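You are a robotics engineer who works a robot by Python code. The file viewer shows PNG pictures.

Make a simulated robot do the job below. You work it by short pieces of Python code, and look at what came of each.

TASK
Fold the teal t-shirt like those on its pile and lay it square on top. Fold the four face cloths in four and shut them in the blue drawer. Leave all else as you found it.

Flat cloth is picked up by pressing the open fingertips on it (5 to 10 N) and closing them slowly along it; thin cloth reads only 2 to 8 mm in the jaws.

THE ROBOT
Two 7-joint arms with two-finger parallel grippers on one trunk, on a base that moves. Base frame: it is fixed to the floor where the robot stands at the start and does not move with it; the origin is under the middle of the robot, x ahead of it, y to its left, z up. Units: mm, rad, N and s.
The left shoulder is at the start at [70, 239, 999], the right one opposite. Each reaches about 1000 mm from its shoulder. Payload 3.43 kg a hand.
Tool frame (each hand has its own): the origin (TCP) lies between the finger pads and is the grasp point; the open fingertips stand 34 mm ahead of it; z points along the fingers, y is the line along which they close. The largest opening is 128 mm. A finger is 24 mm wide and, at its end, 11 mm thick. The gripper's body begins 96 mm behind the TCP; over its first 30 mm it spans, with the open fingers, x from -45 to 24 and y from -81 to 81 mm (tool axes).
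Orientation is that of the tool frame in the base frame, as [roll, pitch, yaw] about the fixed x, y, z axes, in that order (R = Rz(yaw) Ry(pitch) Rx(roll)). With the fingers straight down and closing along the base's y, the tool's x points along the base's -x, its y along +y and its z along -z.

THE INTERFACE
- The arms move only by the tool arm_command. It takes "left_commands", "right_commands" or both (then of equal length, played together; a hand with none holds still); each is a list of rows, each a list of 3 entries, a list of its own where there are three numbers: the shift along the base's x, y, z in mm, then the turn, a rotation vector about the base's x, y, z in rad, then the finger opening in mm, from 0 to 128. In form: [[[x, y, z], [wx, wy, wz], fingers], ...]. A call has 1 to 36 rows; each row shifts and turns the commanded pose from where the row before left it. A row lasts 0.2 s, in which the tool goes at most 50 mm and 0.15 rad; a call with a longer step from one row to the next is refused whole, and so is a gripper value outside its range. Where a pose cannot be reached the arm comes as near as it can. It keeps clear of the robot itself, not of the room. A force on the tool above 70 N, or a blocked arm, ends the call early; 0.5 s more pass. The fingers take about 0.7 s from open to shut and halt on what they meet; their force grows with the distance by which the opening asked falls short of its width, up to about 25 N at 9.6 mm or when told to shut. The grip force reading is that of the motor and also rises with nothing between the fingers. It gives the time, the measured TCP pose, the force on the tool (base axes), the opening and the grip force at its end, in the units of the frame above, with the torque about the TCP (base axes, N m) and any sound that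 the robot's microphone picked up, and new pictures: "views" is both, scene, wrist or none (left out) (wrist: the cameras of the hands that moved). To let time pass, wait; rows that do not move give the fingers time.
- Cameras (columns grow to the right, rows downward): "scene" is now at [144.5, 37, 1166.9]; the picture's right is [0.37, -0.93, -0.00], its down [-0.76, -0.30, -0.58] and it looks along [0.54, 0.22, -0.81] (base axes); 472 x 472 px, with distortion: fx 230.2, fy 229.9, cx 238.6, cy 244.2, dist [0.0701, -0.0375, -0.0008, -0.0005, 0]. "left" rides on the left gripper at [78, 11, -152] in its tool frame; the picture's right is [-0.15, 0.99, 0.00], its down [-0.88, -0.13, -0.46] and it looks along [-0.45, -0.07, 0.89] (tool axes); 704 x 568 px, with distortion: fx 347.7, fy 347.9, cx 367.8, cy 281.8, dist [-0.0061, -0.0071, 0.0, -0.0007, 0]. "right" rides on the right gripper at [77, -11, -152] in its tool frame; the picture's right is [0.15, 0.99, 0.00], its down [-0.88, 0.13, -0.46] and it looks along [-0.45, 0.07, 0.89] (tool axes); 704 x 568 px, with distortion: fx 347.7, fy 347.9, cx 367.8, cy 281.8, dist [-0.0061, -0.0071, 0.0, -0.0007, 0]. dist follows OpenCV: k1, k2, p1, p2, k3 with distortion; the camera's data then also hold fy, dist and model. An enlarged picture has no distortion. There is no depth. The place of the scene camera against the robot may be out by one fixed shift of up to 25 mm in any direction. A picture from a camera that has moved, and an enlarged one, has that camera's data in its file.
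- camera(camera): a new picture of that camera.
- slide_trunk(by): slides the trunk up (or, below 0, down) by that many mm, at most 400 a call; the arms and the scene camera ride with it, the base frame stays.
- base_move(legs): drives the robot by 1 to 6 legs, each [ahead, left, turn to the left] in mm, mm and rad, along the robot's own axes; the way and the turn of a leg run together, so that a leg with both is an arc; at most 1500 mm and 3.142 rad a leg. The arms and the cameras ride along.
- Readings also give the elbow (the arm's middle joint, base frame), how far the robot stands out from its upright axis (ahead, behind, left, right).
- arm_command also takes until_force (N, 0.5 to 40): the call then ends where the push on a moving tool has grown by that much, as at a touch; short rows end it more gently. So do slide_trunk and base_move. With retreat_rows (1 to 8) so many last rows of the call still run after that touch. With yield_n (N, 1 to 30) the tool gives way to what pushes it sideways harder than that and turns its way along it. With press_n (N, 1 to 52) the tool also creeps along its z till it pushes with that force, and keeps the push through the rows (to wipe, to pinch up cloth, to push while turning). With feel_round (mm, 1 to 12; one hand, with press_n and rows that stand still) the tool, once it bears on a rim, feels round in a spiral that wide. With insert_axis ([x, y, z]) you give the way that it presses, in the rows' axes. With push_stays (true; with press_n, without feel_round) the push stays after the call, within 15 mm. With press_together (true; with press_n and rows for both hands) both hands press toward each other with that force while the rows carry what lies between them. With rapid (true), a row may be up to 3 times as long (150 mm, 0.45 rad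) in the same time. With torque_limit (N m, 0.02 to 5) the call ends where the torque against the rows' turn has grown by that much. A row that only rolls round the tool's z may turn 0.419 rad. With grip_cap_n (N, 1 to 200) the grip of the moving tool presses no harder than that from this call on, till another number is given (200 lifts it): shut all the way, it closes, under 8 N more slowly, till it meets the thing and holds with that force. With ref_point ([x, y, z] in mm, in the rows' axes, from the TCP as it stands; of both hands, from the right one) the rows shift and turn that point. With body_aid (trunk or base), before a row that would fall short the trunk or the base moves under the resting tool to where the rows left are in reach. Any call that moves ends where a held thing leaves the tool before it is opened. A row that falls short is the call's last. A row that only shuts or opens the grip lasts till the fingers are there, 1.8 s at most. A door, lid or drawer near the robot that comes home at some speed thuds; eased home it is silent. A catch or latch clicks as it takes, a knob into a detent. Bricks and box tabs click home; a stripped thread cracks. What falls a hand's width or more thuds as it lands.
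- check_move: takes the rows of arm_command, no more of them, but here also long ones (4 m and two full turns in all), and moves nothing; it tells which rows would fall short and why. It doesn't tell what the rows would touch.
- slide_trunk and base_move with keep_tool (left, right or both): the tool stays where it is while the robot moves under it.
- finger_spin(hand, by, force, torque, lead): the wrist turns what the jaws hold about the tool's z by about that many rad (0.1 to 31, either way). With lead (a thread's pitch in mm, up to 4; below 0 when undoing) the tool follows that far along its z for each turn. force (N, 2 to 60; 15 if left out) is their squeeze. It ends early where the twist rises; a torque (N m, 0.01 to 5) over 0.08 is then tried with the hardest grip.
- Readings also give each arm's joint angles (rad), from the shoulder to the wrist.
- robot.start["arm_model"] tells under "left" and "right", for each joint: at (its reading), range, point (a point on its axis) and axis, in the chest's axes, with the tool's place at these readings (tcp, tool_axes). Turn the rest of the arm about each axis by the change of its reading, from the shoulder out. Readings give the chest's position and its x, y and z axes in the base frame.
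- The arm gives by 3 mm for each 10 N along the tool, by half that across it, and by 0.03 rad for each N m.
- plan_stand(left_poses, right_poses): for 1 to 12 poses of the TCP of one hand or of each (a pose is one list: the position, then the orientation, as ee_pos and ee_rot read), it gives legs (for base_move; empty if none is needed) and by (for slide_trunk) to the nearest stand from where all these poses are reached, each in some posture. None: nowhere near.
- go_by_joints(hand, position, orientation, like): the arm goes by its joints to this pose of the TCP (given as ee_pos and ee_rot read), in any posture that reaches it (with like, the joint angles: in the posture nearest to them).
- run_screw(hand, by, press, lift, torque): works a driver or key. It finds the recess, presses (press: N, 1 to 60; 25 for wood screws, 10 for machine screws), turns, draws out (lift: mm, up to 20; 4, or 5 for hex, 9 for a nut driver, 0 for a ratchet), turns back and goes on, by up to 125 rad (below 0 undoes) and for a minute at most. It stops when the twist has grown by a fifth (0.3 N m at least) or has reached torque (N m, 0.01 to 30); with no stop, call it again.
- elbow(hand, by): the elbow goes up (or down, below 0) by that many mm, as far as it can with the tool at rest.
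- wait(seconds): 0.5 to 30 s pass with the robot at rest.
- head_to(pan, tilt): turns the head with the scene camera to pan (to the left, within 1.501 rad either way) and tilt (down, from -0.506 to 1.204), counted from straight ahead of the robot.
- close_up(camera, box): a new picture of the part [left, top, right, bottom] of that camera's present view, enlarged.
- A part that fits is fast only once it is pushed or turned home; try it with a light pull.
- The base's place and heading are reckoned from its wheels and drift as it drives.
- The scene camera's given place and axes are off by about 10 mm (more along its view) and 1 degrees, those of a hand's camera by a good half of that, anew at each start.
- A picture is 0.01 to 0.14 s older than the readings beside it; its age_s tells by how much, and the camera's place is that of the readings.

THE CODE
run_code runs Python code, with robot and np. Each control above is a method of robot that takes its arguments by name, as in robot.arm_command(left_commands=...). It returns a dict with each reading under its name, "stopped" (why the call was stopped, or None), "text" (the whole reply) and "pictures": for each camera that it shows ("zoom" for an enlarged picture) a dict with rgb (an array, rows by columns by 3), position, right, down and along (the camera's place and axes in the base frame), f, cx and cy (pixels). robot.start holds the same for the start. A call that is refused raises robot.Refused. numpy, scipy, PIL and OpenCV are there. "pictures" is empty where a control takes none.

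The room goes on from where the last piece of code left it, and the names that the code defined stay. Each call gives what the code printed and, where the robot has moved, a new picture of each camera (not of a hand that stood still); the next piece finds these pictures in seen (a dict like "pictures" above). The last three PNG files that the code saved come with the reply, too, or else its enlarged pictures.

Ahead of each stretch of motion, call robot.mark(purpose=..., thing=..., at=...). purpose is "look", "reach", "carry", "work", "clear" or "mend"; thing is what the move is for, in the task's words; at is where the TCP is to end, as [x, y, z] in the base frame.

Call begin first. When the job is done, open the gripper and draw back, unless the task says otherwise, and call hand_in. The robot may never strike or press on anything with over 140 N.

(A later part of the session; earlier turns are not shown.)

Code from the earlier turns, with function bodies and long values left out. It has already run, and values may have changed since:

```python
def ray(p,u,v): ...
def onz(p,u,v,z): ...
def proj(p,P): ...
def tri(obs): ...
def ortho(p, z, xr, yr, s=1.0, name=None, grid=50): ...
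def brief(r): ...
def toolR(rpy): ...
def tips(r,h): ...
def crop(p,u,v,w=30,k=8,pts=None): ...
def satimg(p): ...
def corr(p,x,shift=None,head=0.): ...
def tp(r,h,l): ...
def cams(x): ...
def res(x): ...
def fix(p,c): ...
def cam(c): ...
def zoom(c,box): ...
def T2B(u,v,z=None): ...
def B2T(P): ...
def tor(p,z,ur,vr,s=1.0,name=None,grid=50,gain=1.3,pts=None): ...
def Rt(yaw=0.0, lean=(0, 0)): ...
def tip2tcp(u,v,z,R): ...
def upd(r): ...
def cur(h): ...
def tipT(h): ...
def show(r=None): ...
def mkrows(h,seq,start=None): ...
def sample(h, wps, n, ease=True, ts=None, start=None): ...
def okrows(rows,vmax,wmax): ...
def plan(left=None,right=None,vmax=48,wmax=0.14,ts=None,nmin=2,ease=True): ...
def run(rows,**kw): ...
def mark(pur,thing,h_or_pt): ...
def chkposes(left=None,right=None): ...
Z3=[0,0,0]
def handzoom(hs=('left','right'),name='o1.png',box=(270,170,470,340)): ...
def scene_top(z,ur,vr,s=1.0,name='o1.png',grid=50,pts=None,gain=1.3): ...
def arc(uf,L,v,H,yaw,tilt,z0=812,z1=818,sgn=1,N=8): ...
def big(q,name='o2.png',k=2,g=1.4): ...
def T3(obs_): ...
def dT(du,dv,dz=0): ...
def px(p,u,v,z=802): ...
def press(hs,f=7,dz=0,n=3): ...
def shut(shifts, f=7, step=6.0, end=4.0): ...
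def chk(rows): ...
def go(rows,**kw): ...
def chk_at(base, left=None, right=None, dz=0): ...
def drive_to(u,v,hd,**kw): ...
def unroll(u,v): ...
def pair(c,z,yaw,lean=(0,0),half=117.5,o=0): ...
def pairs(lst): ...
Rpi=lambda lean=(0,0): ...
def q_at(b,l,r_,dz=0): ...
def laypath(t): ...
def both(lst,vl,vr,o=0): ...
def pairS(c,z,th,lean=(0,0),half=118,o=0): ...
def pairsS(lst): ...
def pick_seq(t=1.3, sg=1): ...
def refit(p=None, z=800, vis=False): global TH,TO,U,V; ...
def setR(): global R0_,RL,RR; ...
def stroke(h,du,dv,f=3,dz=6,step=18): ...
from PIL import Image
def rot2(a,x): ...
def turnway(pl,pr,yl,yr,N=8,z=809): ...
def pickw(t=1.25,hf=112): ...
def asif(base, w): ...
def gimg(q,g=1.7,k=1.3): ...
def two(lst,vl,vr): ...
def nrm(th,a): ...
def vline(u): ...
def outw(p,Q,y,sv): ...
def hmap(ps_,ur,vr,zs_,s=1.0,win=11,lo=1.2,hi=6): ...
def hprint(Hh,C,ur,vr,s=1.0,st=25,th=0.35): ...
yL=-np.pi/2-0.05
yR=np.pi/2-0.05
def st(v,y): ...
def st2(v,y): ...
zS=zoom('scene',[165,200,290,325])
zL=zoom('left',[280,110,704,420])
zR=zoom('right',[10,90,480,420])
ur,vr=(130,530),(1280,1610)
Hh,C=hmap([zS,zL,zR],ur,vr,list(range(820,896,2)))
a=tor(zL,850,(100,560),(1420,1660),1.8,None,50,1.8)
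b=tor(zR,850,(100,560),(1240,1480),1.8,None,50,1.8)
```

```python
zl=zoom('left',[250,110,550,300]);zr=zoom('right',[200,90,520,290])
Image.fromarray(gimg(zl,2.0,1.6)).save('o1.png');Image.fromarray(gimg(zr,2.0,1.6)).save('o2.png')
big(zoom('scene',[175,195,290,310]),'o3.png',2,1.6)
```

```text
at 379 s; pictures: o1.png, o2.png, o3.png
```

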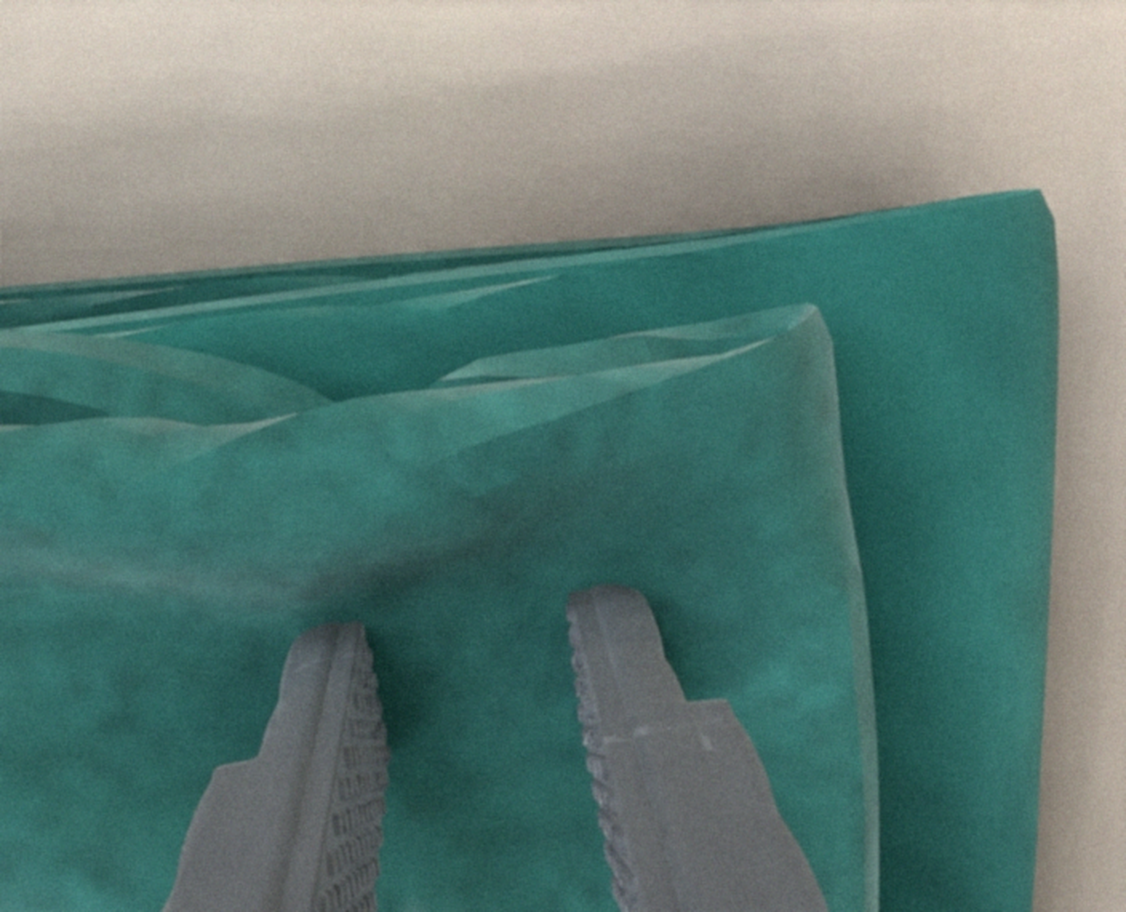

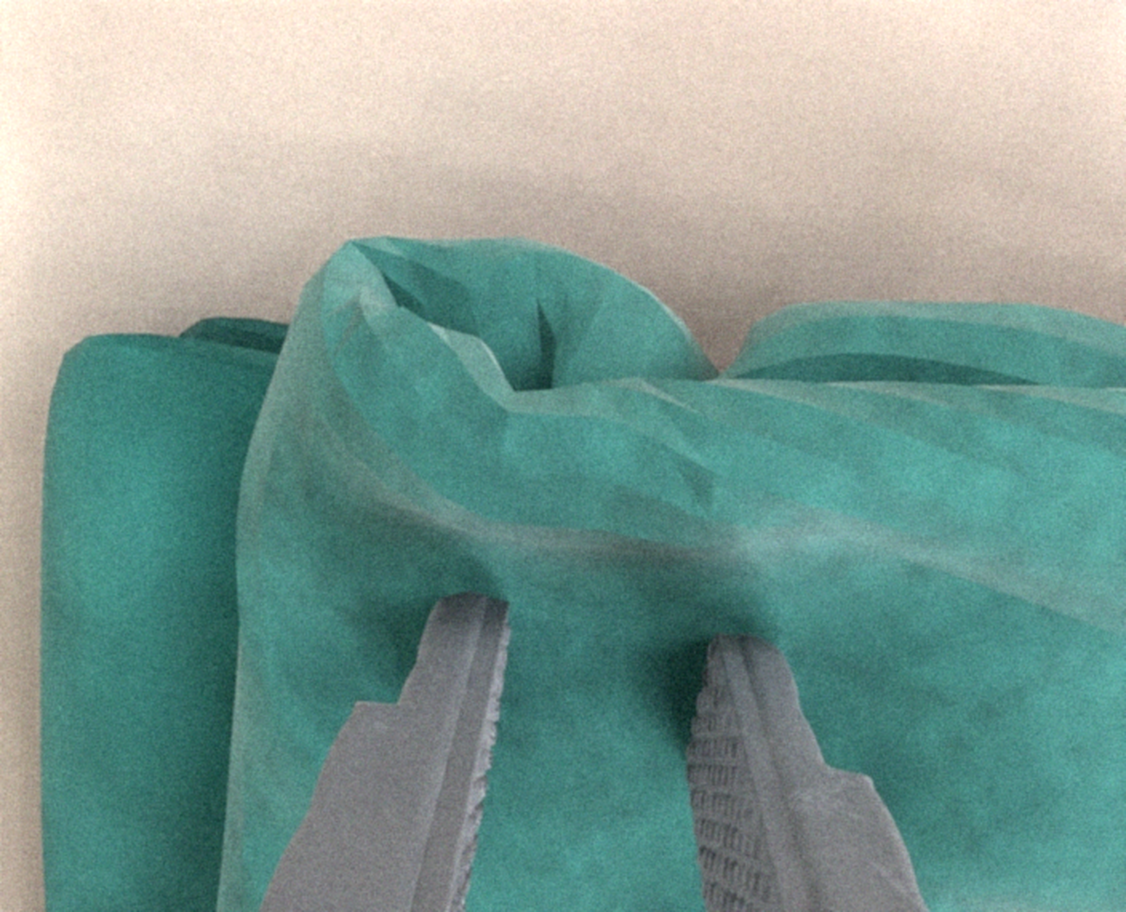

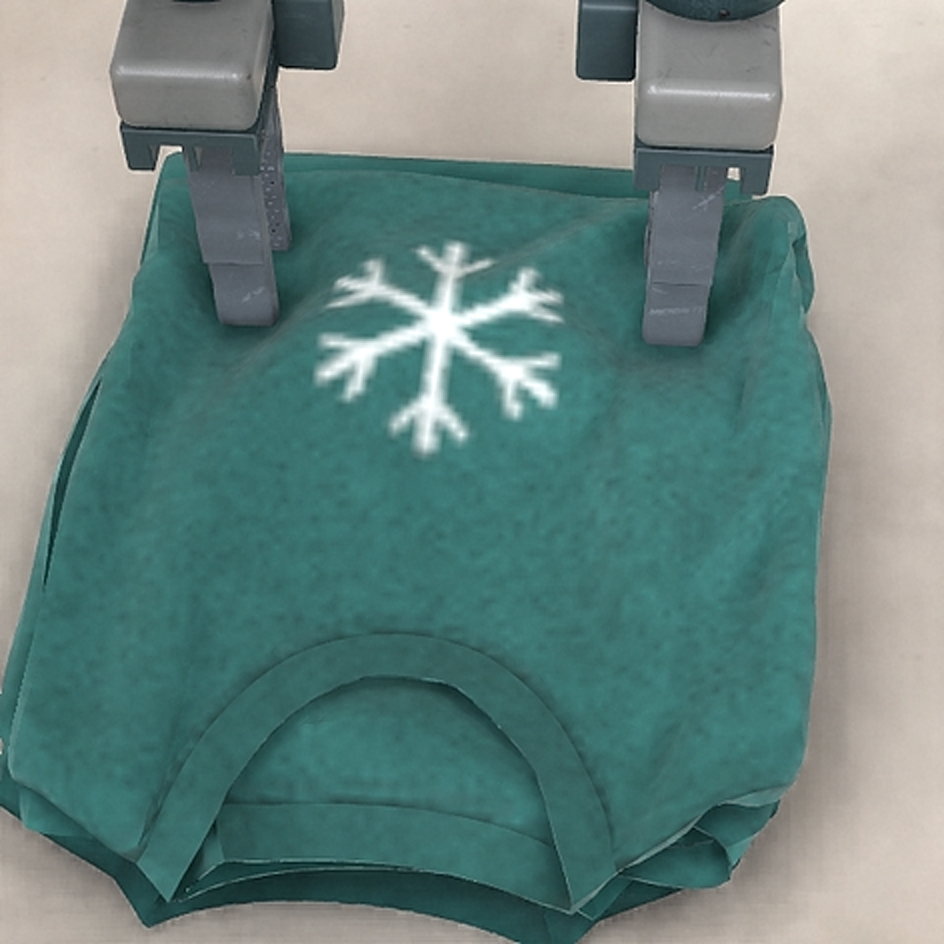

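```python
mark('mend','teal t-shirt: pull a pleat flat',(490,1538,845))
r=go(plan(left=[((434,1528,884),Rt(yL),28),((458,1529,882),Rt(yL),6),((461,1529,848),Rt(yL),6)],right=[((424,1352,884),Rt(yR),28),((449,1351,882),Rt(yR),6),((452,1351,848),Rt(yR),6)],vmax=30))
r=press(['left','right'],6,0,3)
r=go({h:[[dT(8,2.4),Z3,6]]*4 for h in('left','right')},press_n=6)
zl=zoom('left',[200,100,560,330]);zr=zoom('right',[180,80,540,310])
Image.fromarray(np.hstack([gimg(zl,1.9,1),gimg(zr,1.9,1)])).save('o2.png')
q=scene_top(848,(100,600),(1250,1680),s=1.8,name='o1.png',gain=1.4)
```

```text
rows 4 every row is in reach
t 380.9 stopped None
  left tip [ 461.2 1529.   849.9] z-axis [-0.  0. -1.] F [-0.6, -0.3, 9.0] M [0.16, -0.08, 0.03] open 6.3 gf 0.0 q [ 1.29  0.26 -1.53  1.09  1.34 -1.41 -0.78]
  right tip [ 452.1 1351.2  848.8] z-axis [-0.01  0.   -1.  ] F [1.5, 0.1, 8.3] M [-0.13, 0.15, -0.02] open 5.5 gf 0.0 q [ 1.5   0.22 -1.99  1.12  1.7  -1.15 -0.63]
t 382.0 stopped None
  left tip [ 460.7 1528.9  850.6] z-axis [-0.  0. -1.] F [0.3, 0.3, 6.5] M [0.09, -0.08, 0.01] open 6.3 gf 0.1 q [ 1.29  0.26 -1.53  1.09  1.34 -1.42 -0.78]
  right tip [ 452.  1351.1  849.2] z-axis [-0.01  0.   -1.  ] F [1.1, 0.1, 6.4] M [-0.04, 0.04, -0.03] open 5.5 gf 0.0 q [ 1.5   0.22 -1.99  1.12  1.7  -1.15 -0.63]
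rows 4 every row is in reach
t 383.4 stopped None
  left tip [ 491.9 1538.   848.9] z-axis [-0.01 -0.   -1.  ] F [-1.7, -1.4, 3.8] M [0.03, 0.0, 0.02] open 6.3 gf 0.6 q [ 1.3   0.2  -1.51  0.9   1.36 -1.41 -0.92]
  right tip [ 482.8 1360.2  846.4] z-axis [-0.01  0.   -1.  ] F [-0.9, -0.2, 1.5] M [-0.06, -0.01, -0.02] open 6.1 gf 0.8 q [ 1.46  0.14 -1.95  0.92  1.74 -1.19 -0.75]
at 384 s; pictures: scene, right, left, o2.png, o1.png
```

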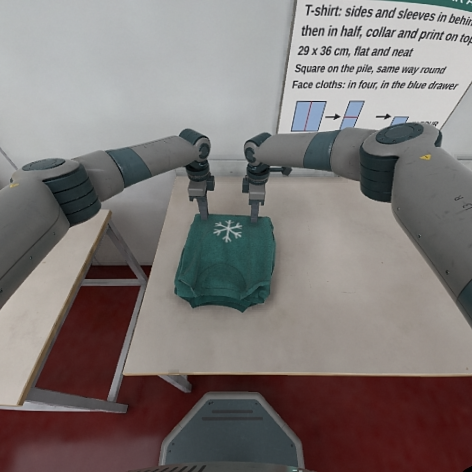

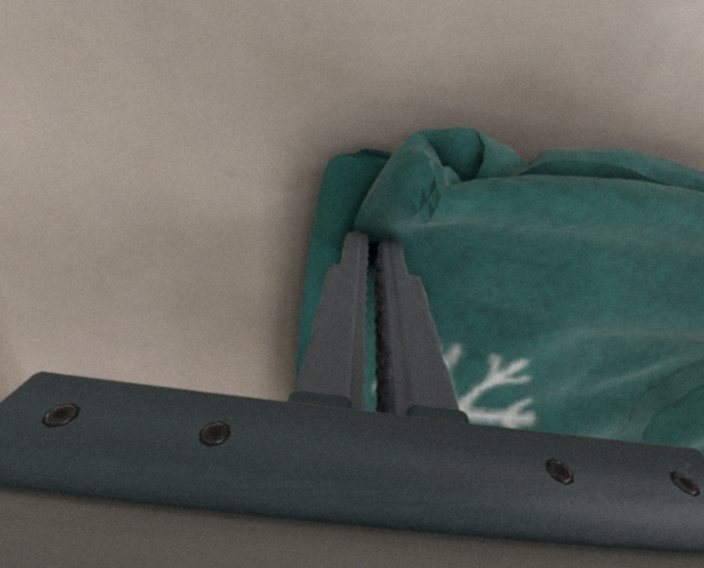

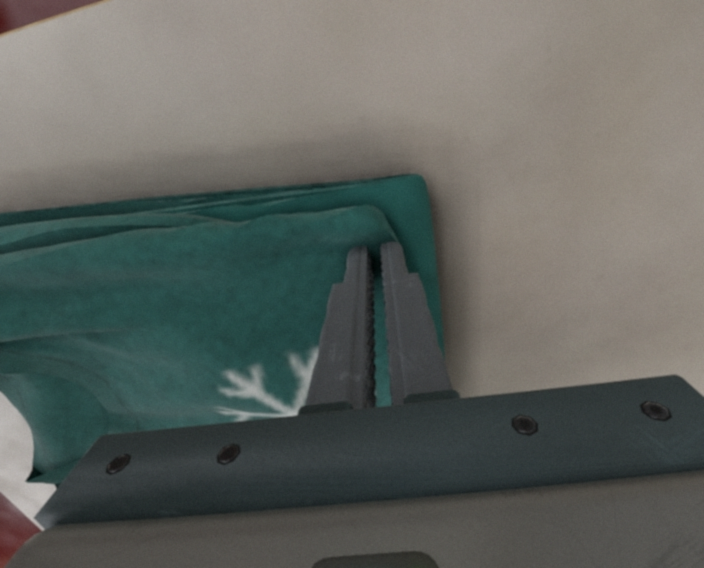

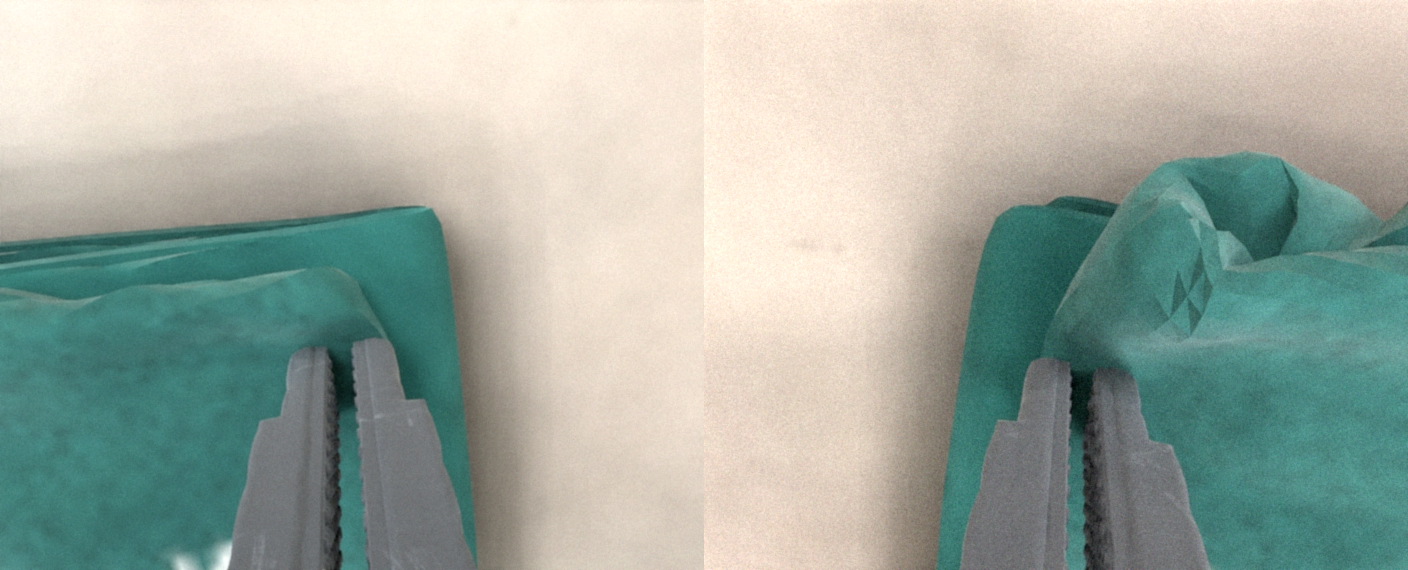

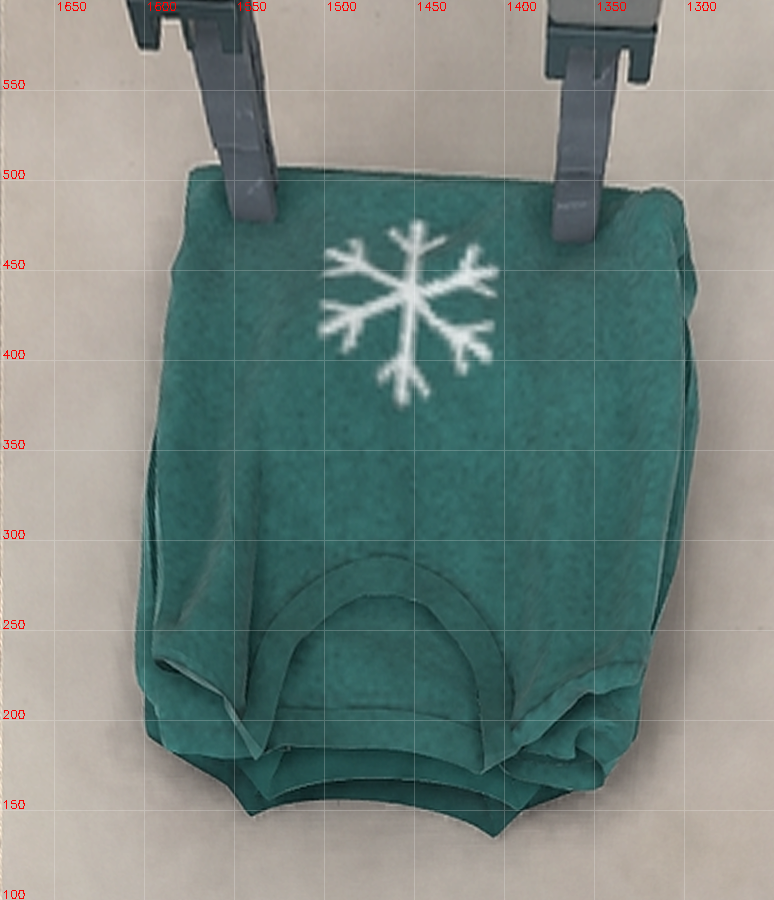

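```python
mark('mend','teal t-shirt: draw the top half back',(275,1545,850))
r=go(plan(left=[((488,1540,885),Rt(yL),6),((400,1565,925),Rt(yL),14),((320,1575,925),Rt(yL),16)],right=[((479,1358,885),Rt(yR),6),((395,1340,925),Rt(yR),14),((315,1335,925),Rt(yR),16)],vmax=45))
zS=zoom('scene',[165,200,290,325]);zL=zoom('left',[200,110,660,420]);zR=zoom('right',[60,90,540,420])
Hh,C=hmap([zS,zL,zR],ur,vr,list(range(820,896,2)))
hprint(Hh,C,ur,vr,th=0.25)
Image.fromarray(np.hstack([gimg(zL,1.8,1),gimg(zR,1.8,1)])).save('o2.png')
tor(zS,850,(100,600),(1250,1680),1.8,'o1.png',50,1.4);
```

```text
rows 7 every row is in reach
t 385.8 stopped None
  left tip [ 320.2 1576.2  924.2] z-axis [ 0.01  0.   -1.  ] F [0.1, 0.0, 0.3] M [0.01, 0.02, 0.01] open 16.4 gf 0.1 q [ 1.33  0.58 -1.51  1.82  1.35 -1.55 -0.38]
  right tip [ 315.3 1335.5  925.4] z-axis [ 0.01 -0.   -1.  ] F [0.5, 0.1, 0.2] M [-0.01, 0.08, -0.04] open 16.4 gf 0.0 q [ 1.7   0.43 -2.03  1.81  1.57 -1.15 -0.18]
   u|v 1598 1573 1548 1523 1498 1473 1448 1423 1398 1373 1348 1323 1298
   518  828  828  830  830  828  828  828  828  828  822  820    .    .
   493  830  830    .  838  842  844  846  844  838  830  834    .    .
   468  832    .    .    .  864  856  854  852  852  850    .    .    .
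   443    .    .    .  864  866  864  856  854  854  854    .    .    .
   418    .  864  866  874  872  870  864  862  856  862    .    .    .
   393    .  864  866  876  876  874  866  864  866  866    .  852  858
   368  834    .    .    .  876  868  862  864  866    .  868    .  858
   343  836  858    .    .    .  854    .    .    .    .    .    .  854
   318  834  856    .    .  852  852  850  850    .    .    .  844  834
   293  832  860    .  850    .  862  856    .    .    .    .  840  852
   268  830    .  870    .    .    .  854    .    .    .  860  860  858
   243    .  848  862    .    .    .    .    .  848    .    .    .    .
   218    .    .  862  834    .  850  852  850  848    .    .    .    .
   193    .    .    .  844  836  834  836    .    .    .    .    .    .
   168    .    .    .    .    .  834    .    .    .    .    .    .    .
   143    .    .    .    .    .    .    .    .    .    .    .    .    .
at 386 s; pictures: scene, right, left, o2.png, o1.png
```

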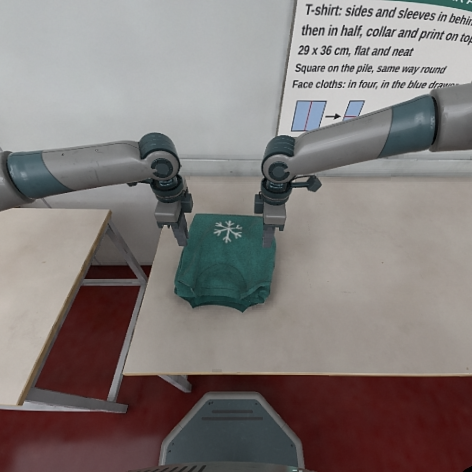

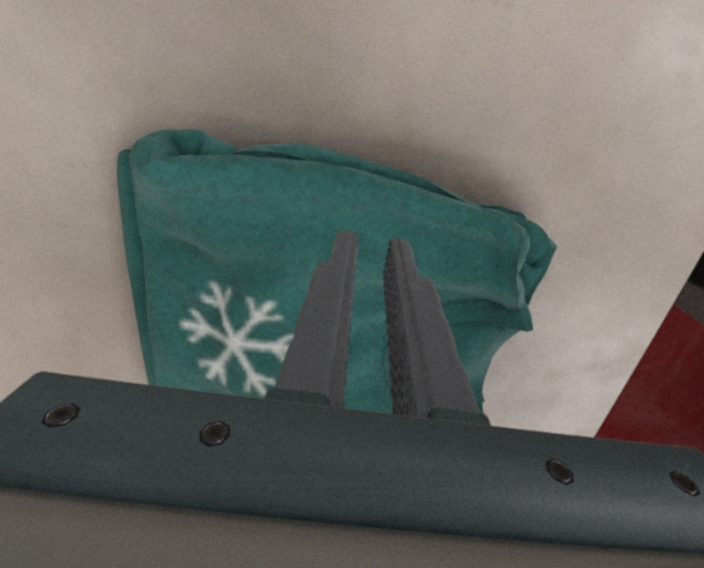

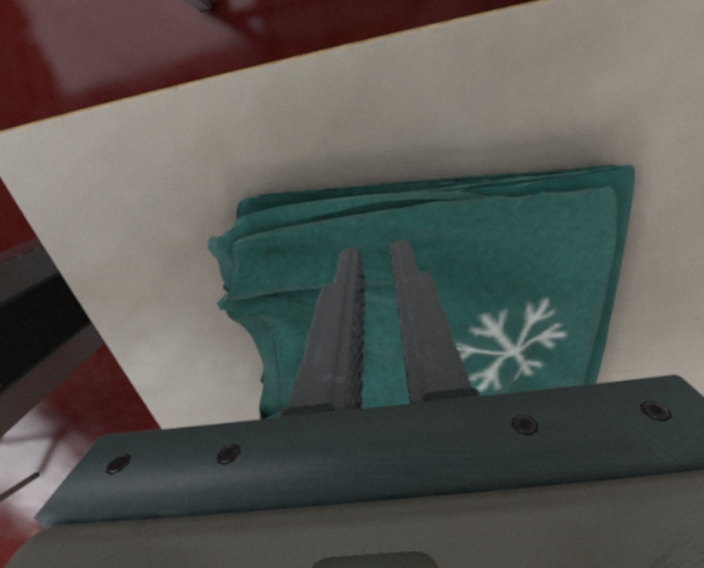

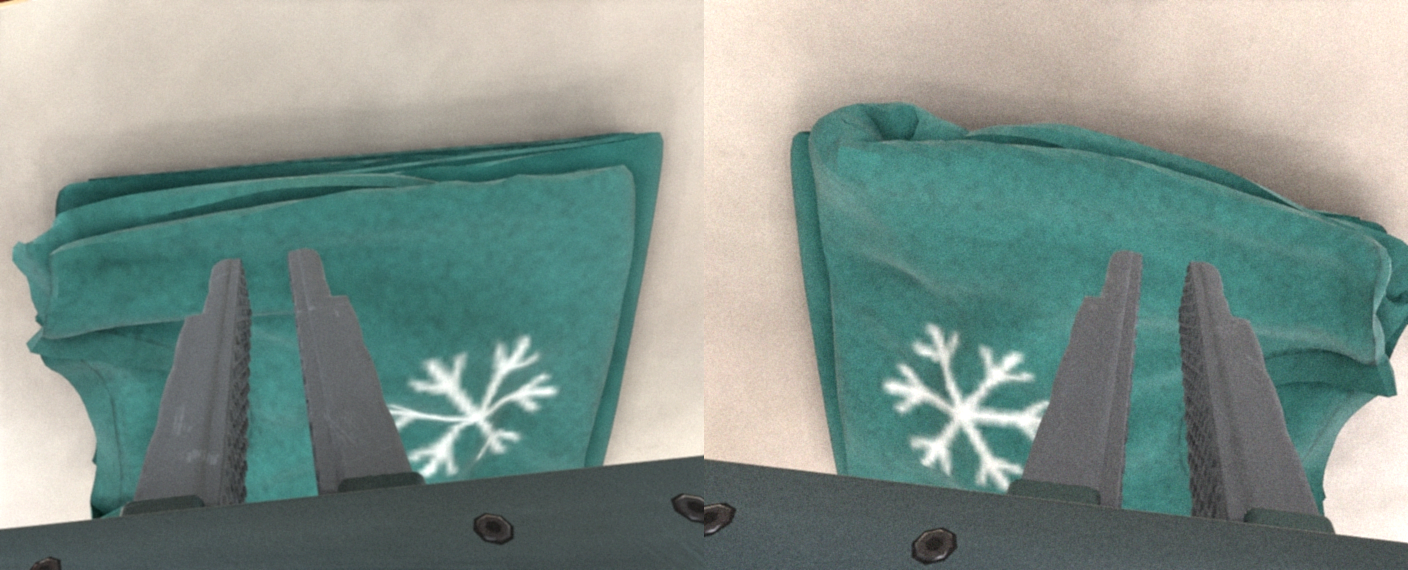

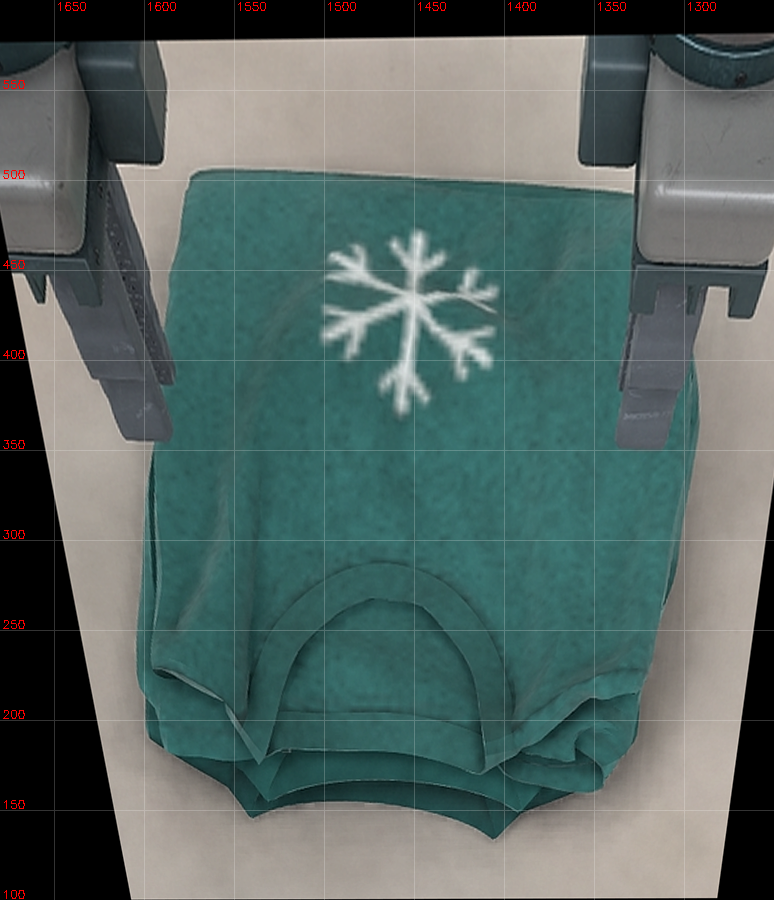

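```python
r=go(plan(left=[((292,1545,885),Rt(yL),16),((286,1537,855),Rt(yL),16)],right=[((286,1365,885),Rt(yR),16),((280,1373,855),Rt(yR),16)],vmax=35))
r=go({h:[[[0,0,-2],Z3,16]]+[[Z3,Z3,16]]*2+[[dT(-10.3,0.5),Z3,16]]*6 for h in('left','right')},press_n=4)
q=scene_top(850,(80,600),(1250,1680),s=1.8,name='o1.png',gain=1.4)
handzoom(name='o2.png',box=(0,0,704,568))
```

```text
rows 3 every row is in reach
t 387.5 stopped None
  left tip [ 286.9 1536.9  854.8] z-axis [-0.  0. -1.] F [0.2, -0.6, 1.2] M [0.14, -0.04, 0.01] open 16.2 gf 0.1 q [ 1.22  0.51 -1.56  1.83  1.23 -1.5  -0.28]
  right tip [ 279.9 1372.5  854.1] z-axis [-0.  0. -1.] F [0.1, 0.5, 0.5] M [-0.07, 0.04, -0.02] open 15.3 gf 0.0 q [ 1.59  0.34 -2.08  1.81  1.46 -1.08 -0.03]
rows 9 every row is in reach
t 390.0 stopped None
  left tip [ 225.5 1539.5  851.3] z-axis [ 0. -0. -1.] F [1.6, -0.3, 3.0] M [0.2, -0.2, -0.01] open 16.2 gf 0.1 q [ 1.18  0.55 -1.58  2.02  1.18 -1.53 -0.13]
  right tip [ 219.3 1375.3  849.4] z-axis [ 0.  0. -1.] F [2.7, 0.9, 2.8] M [-0.05, -0.12, -0.02] open 15.5 gf 0.1 q [ 1.57  0.35 -2.09  1.99  1.34 -1.1   0.18]
at 390 s; pictures: scene, right, left, o1.png, o2.png
```

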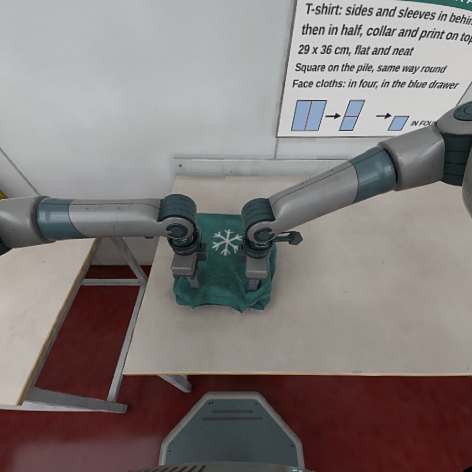

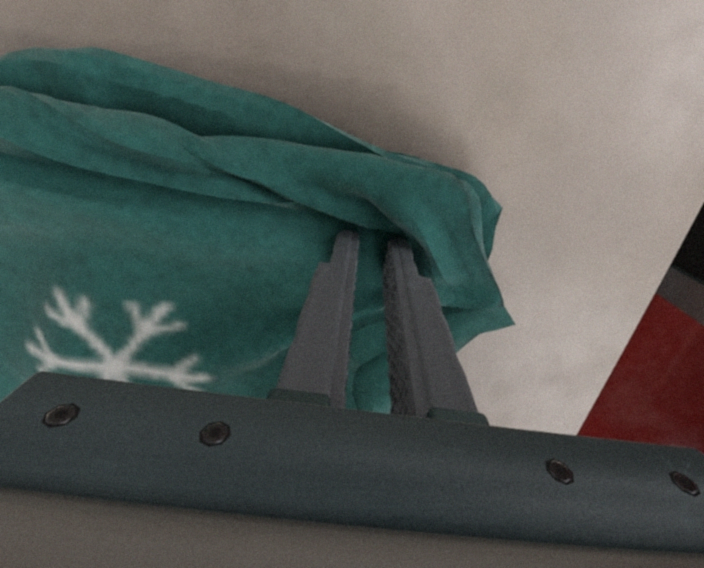

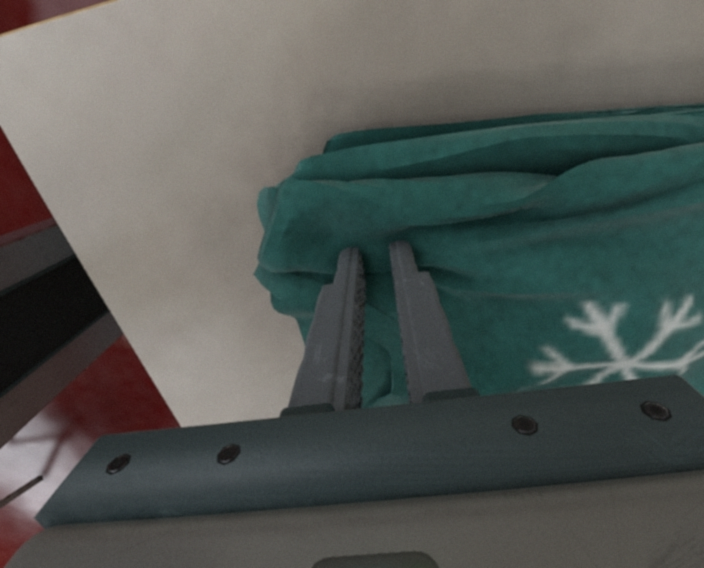

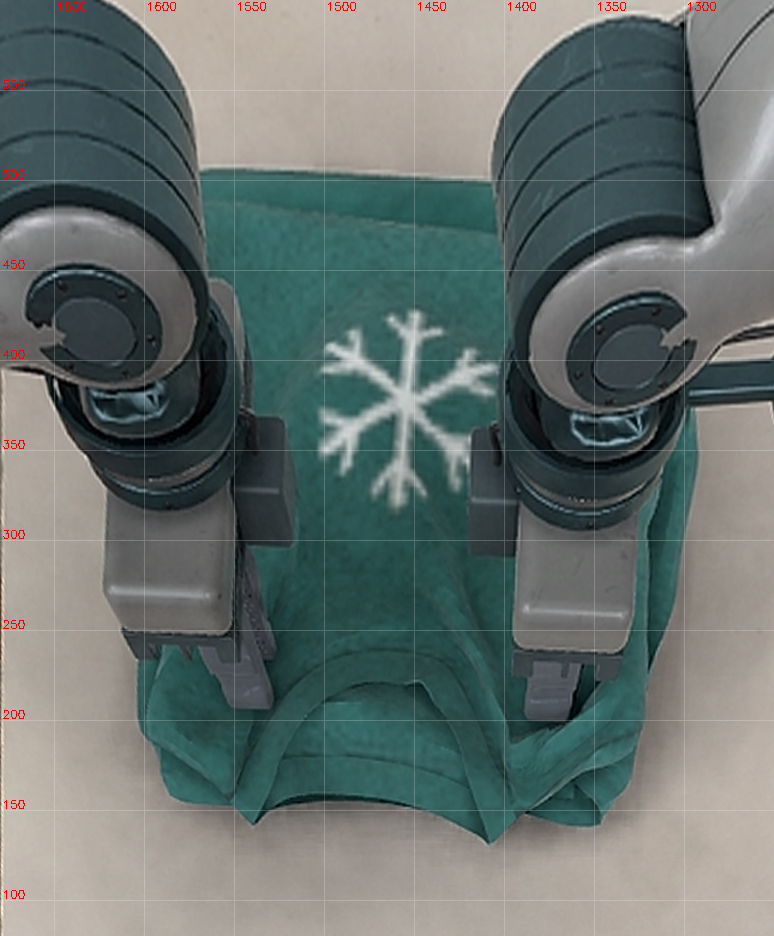

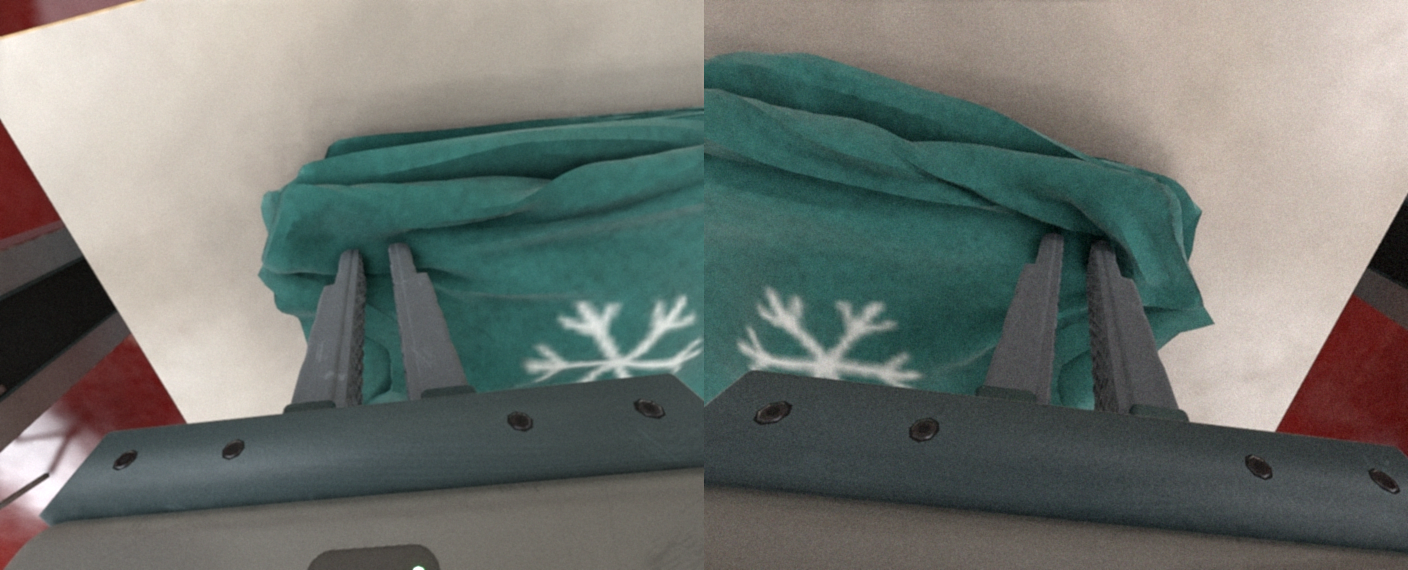

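```python
r=go(plan(left=[((228,1541,885),Rt(yL),16),((280,1570,925),Rt(yL),24),((335,1575,928),Rt(yL),30)],right=[((222,1373,885),Rt(yR),16),((275,1340,925),Rt(yR),24),((330,1335,928),Rt(yR),30)],vmax=45))
def pilelook():
    global zS,zL,zR,Hh,C
    zS=zoom('scene',[160,200,290,330]);zL=zoom('left',[150,100,660,420]);zR=zoom('right',[60,80,580,420])
    Hh,C=hmap([zS,zL,zR],ur,vr,list(range(820,896,2)))
    hprint(Hh,C,ur,vr,th=0.25)
    Image.fromarray(np.hstack([gimg(zL,1.8,1),gimg(zR,1.8,1)])).save('o2.png')
    tor(zS,850,(80,580),(1250,1680),1.8,'o1.png',50,1.5)
pilelook()
```

```text
rows 5 every row is in reach
t 392.0 stopped None
  left tip [ 334.5 1575.1  927.2] z-axis [-0.  0. -1.] F [-0.1, -0.6, -0.2] M [0.1, -0.02, -0.01] open 29.6 gf 0.0 q [ 1.32  0.56 -1.48  1.77  1.35 -1.57 -0.43]
  right tip [ 329.1 1335.3  927.5] z-axis [-0.01  0.   -1.  ] F [0.0, 0.1, -0.1] M [-0.02, -0.01, 0.0] open 30.7 gf 0.1 q [ 1.69  0.43 -2.01  1.75  1.61 -1.16 -0.23]
   u|v 1598 1573 1548 1523 1498 1473 1448 1423 1398 1373 1348 1323 1298
   518    .  828  828  828  828  826  826  824  824  824  822    .    .
   493  832  832  824  826  850  848  848  848  842  838    .    .    .
   468  832    .  824  858  854  854  854  852  852  852  854    .    .
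   443    .  880    .  866  864  862  862  858  854  852  856    .    .
   418    .    .    .  864  866  866  864  862  860    .    .  874    .
   393    .    .  892  864  868    .  856  856  860  850  850    .  860
   368  828    .  820    .  870    .  860  864  864    .  854  870  862
   343  834  862  844  866  866  866  860  862  860    .    .  868  862
   318  832  862    .    .  864  858  856  858  858    .  868  866  858
   293  832  868    .    .  858  856  856    .    .    .  866  854  854
   268  832  866  860  858    .    .    .    .    .  862  854  852  854
   243  832  862  862  862  852    .    .    .    .  854  852  854  856
   218  860  860  862    .  854    .  866    .  850  850  864  852    .
   193  832    .  858    .  854  856  854  854  856  872    .    .    .
   168    .    .  834  834  834  834  836  854  856    .    .    .    .
   143    .    .  834  844  834  834  840  842  852    .    .    .    .
at 392 s; pictures: scene, right, left, o2.png, o1.png
```

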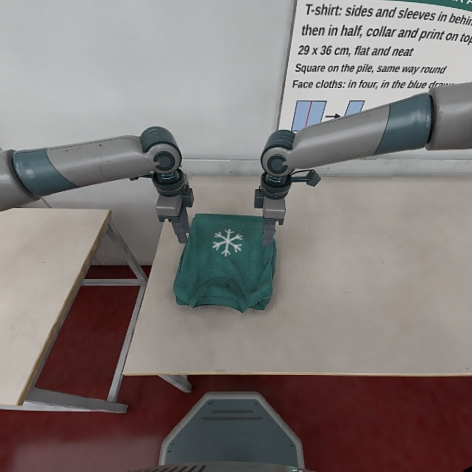

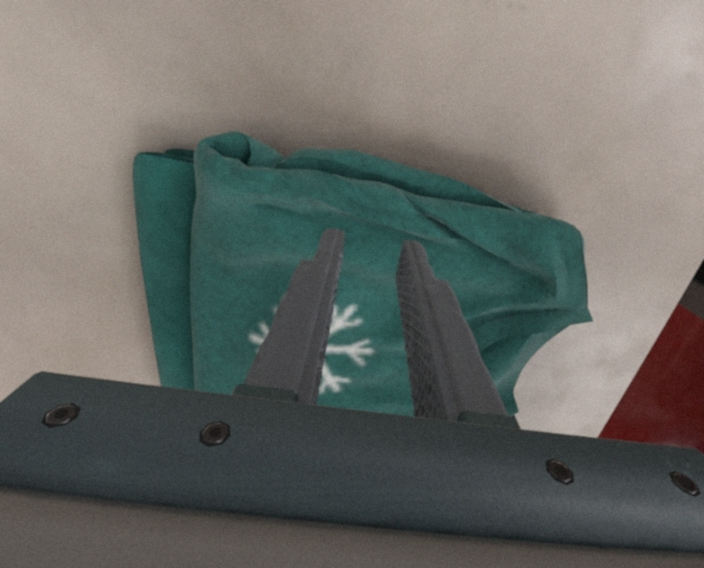

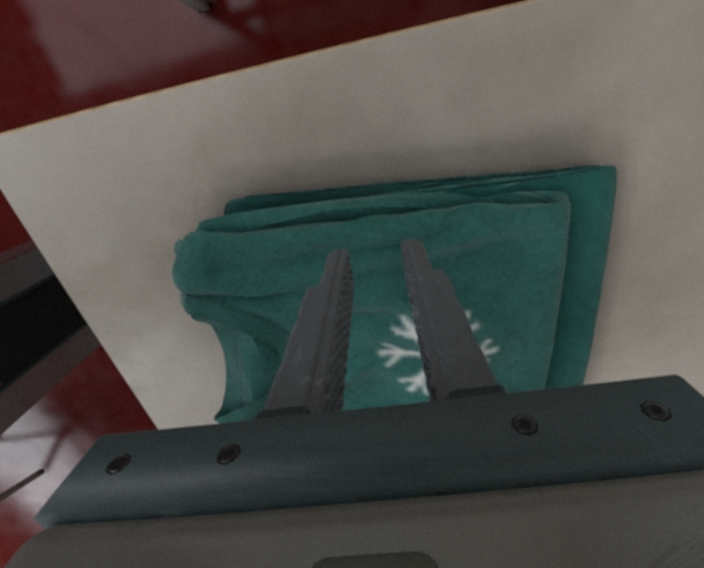

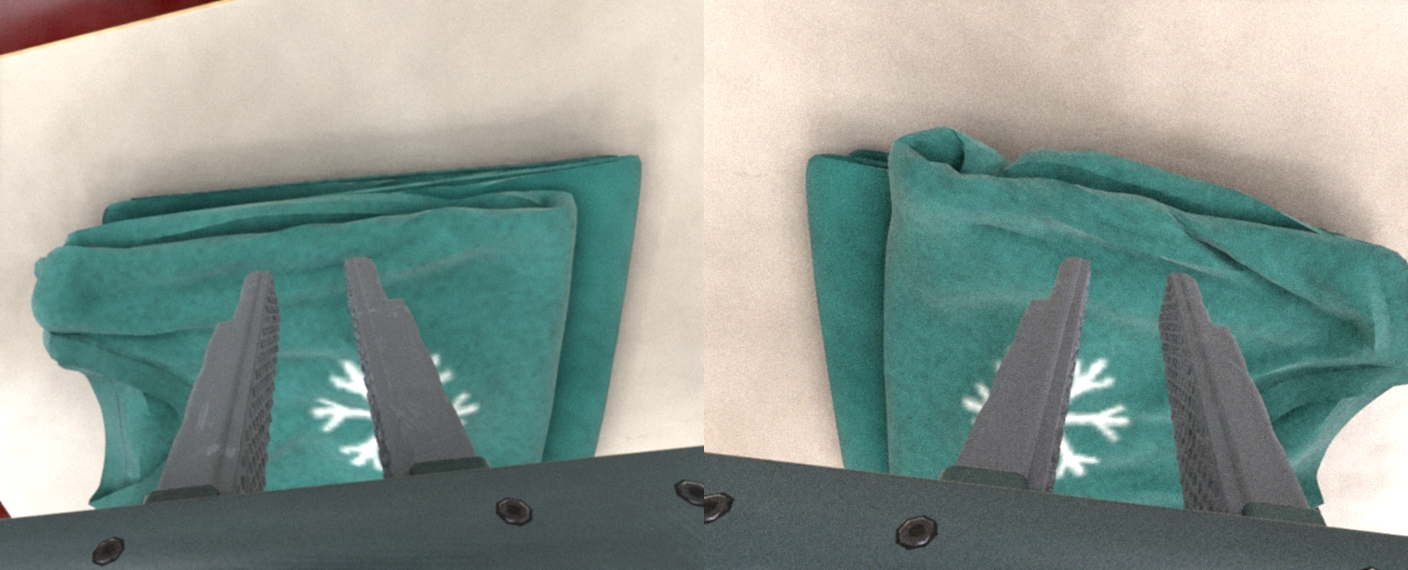

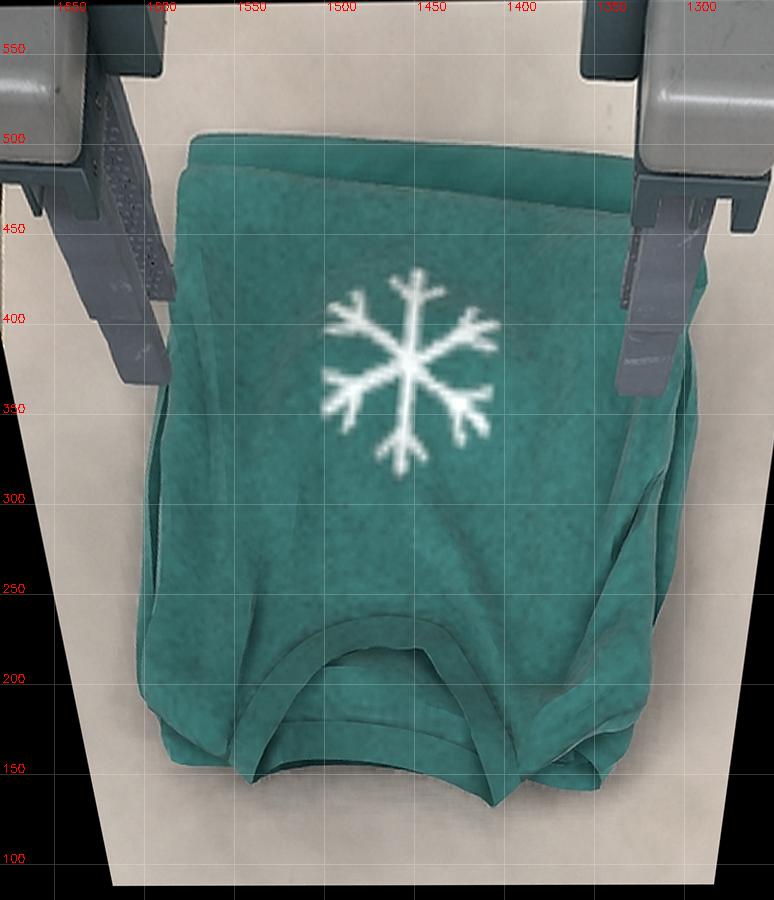

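```python
ps=cam('scene');print('foot',px(ps,188,389,0))
big(zoom('scene',[110,350,320,472]),'o1.png',2,1.6)
for b in [(-265,1424,0),(-215,1400,0),(-200,1390,0)]:
    L=[((478,1528,852),Rt(yL,(-0.22,0)),45),((498,1530,870),Rt(yL,(-0.45,0)),0),((535,1530,860),Rt(yL,(-0.3,0)),30)]
    R=[((463,1358,852),Rt(yR,(-0.22,0)),45),((485,1362,870),Rt(yR,(-0.45,0)),0),((522,1362,860),Rt(yR,(-0.3,0)),30)]
    print(b,q_at(b,L,R))
```

```text
foot [  45.1 1673.7    0. ]
(-265, 1424, 0) (False, [('left', '2, 3', 'the arm is stretched', '31.0'), ('right', '2, 3', 'the arm is stretched', '30.0')])
(-215, 1400, 0) (False, [('left', '2, 3', 'the arm is stretched', '10.0'), ('right', '2, 3', 'the arm is stretched', '12.0')])
(-200, 1390, 0) (False, [('left', '3', 'the arm is stretched', '25.0'), ('right', '2, 3', 'the arm is stretched', '7.0')])
at 392 s; pictures: scene, o1.png
```

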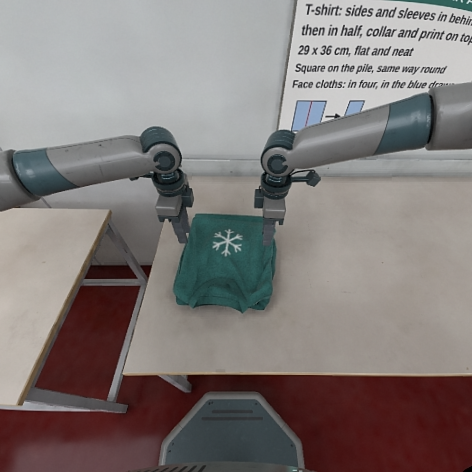

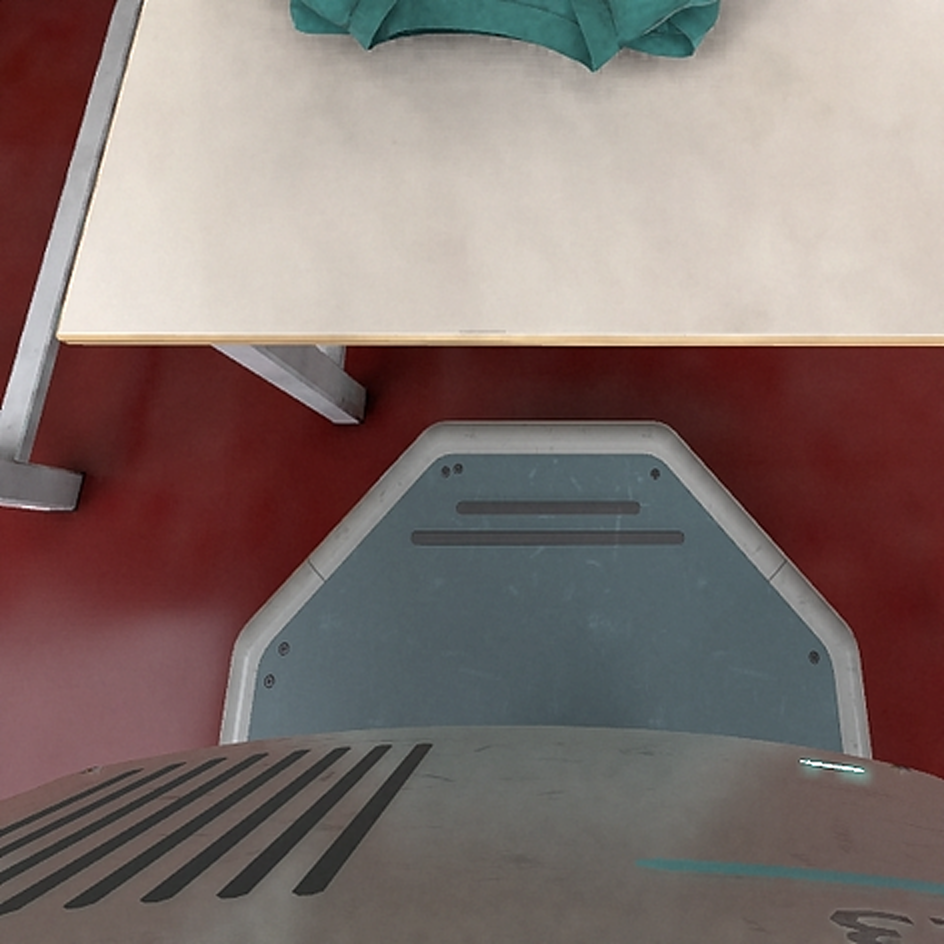

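```python
L=[((478,1528,852),Rt(yL,(-0.22,0)),45),((498,1530,870),Rt(yL,(-0.38,0)),0),((530,1530,860),Rt(yL,(-0.2,0)),30)]
R=[((463,1358,852),Rt(yR,(-0.22,0)),45),((485,1362,870),Rt(yR,(-0.38,0)),0),((517,1362,860),Rt(yR,(-0.2,0)),30)]
for b in [(-265,1424,0),(-235,1420,0),(-205,1410,0)]:
  for dz in (0,-100,-180):
    print(b,dz,q_at(b,L,R,dz))
```

```text
(-265, 1424, 0) 0 (False, [('left', '2, 3', 'the arm is stretched', '29.0'), ('right', '2, 3', 'the arm is stretched', '28.0')])
(-265, 1424, 0) -100 (False, [('left', '2, 3', 'the arm is stretched', '21.0'), ('right', '2, 3', 'the arm is stretched', '19.0')])
(-265, 1424, 0) -180 (False, [('left', '2, 3', 'the arm is stretched', '18.0'), ('right', '2, 3', 'the arm is stretched', '16.0')])
(-235, 1420, 0) 0 (False, [('left', '2, 3', 'the arm is stretched', '14.0'), ('right', '2, 3', 'the arm is stretched', '13.0')])
(-235, 1420, 0) -100 (False, [('left', '2, 3', 'the arm is stretched', '5.0'), ('right', '2', 'the arm is stretched', '4.0')])
(-235, 1420, 0) -180 (False, [('left', '2', 'the arm is stretched', '3.0')])
(-205, 1410, 0) 0 (True, [])
(-205, 1410, 0) -100 (True, [])
(-205, 1410, 0) -180 (True, [])
at 392 s; pictures: scene
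```

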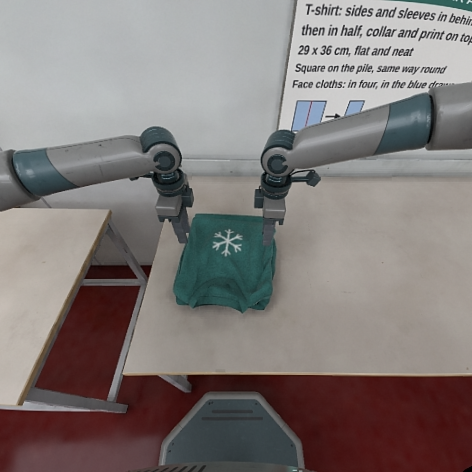

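```python
mark('mend','teal t-shirt: draw it out to the pile\'s far edge',(478,1528,880))
r=drive_to(-203,1408,-0.003)
refit();setR()
r=go(plan(left=[((478,1530,885),Rt(yL,(-0.2,0)),48)],right=[((463,1356,885),Rt(yR,(-0.2,0)),48)],vmax=40))
pl_=cam('left');pr_=cam('right')
a=tor(pl_,850,(380,560),(1440,1640),3.2,None,25,1.8);b=tor(pr_,850,(380,560),(1250,1450),3.2,None,25,1.8)
Image.fromarray(np.hstack([np.array(a),np.array(b)])).save('o1.png')
q=scene_top(850,(80,580),(1250,1680),s=1.6,name='o2.png',gain=1.4)
```

```text
t 394.0 stopped None
  left tip [ 393.5 1548.4  927. ] z-axis [-0.  0. -1.] F [-0.1, -0.1, 0.6] M [0.02, -0.04, 0.0] open 29.6 gf 0.1 q [ 1.32  0.56 -1.48  1.77  1.35 -1.57 -0.43]
  right tip [ 388.  1308.4  927.1] z-axis [-0.  0. -1.] F [0.3, 0.2, -0.1] M [-0.04, 0.06, -0.04] open 30.7 gf 0.1 q [ 1.69  0.43 -2.01  1.75  1.61 -1.16 -0.23]
base [-205.6 1408.3] -0.006
edge u at robot -0.0 slope 0.0000 n 154 sd 0.2 span 836..1660
rows 4 every row is in reach
t 395.3 stopped None
  left tip [ 477.6 1530.   885.3] z-axis [-0.2  -0.   -0.98] F [-0.1, -1.3, -0.2] M [0.23, -0.02, -0.04] open 47.7 gf 0.1 q [ 1.31  0.31 -1.47  1.11  1.48 -1.62 -0.82]
  right tip [ 462.3 1356.   885.3] z-axis [-0.2  -0.   -0.98] F [0.1, -0.1, 0.6] M [0.0, -0.04, -0.03] open 47.7 gf 0.1 q [ 1.52  0.18 -1.92  1.11  1.85 -1.35 -0.65]
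at 395 s; pictures: scene, right, left, o1.png, o2.png
```

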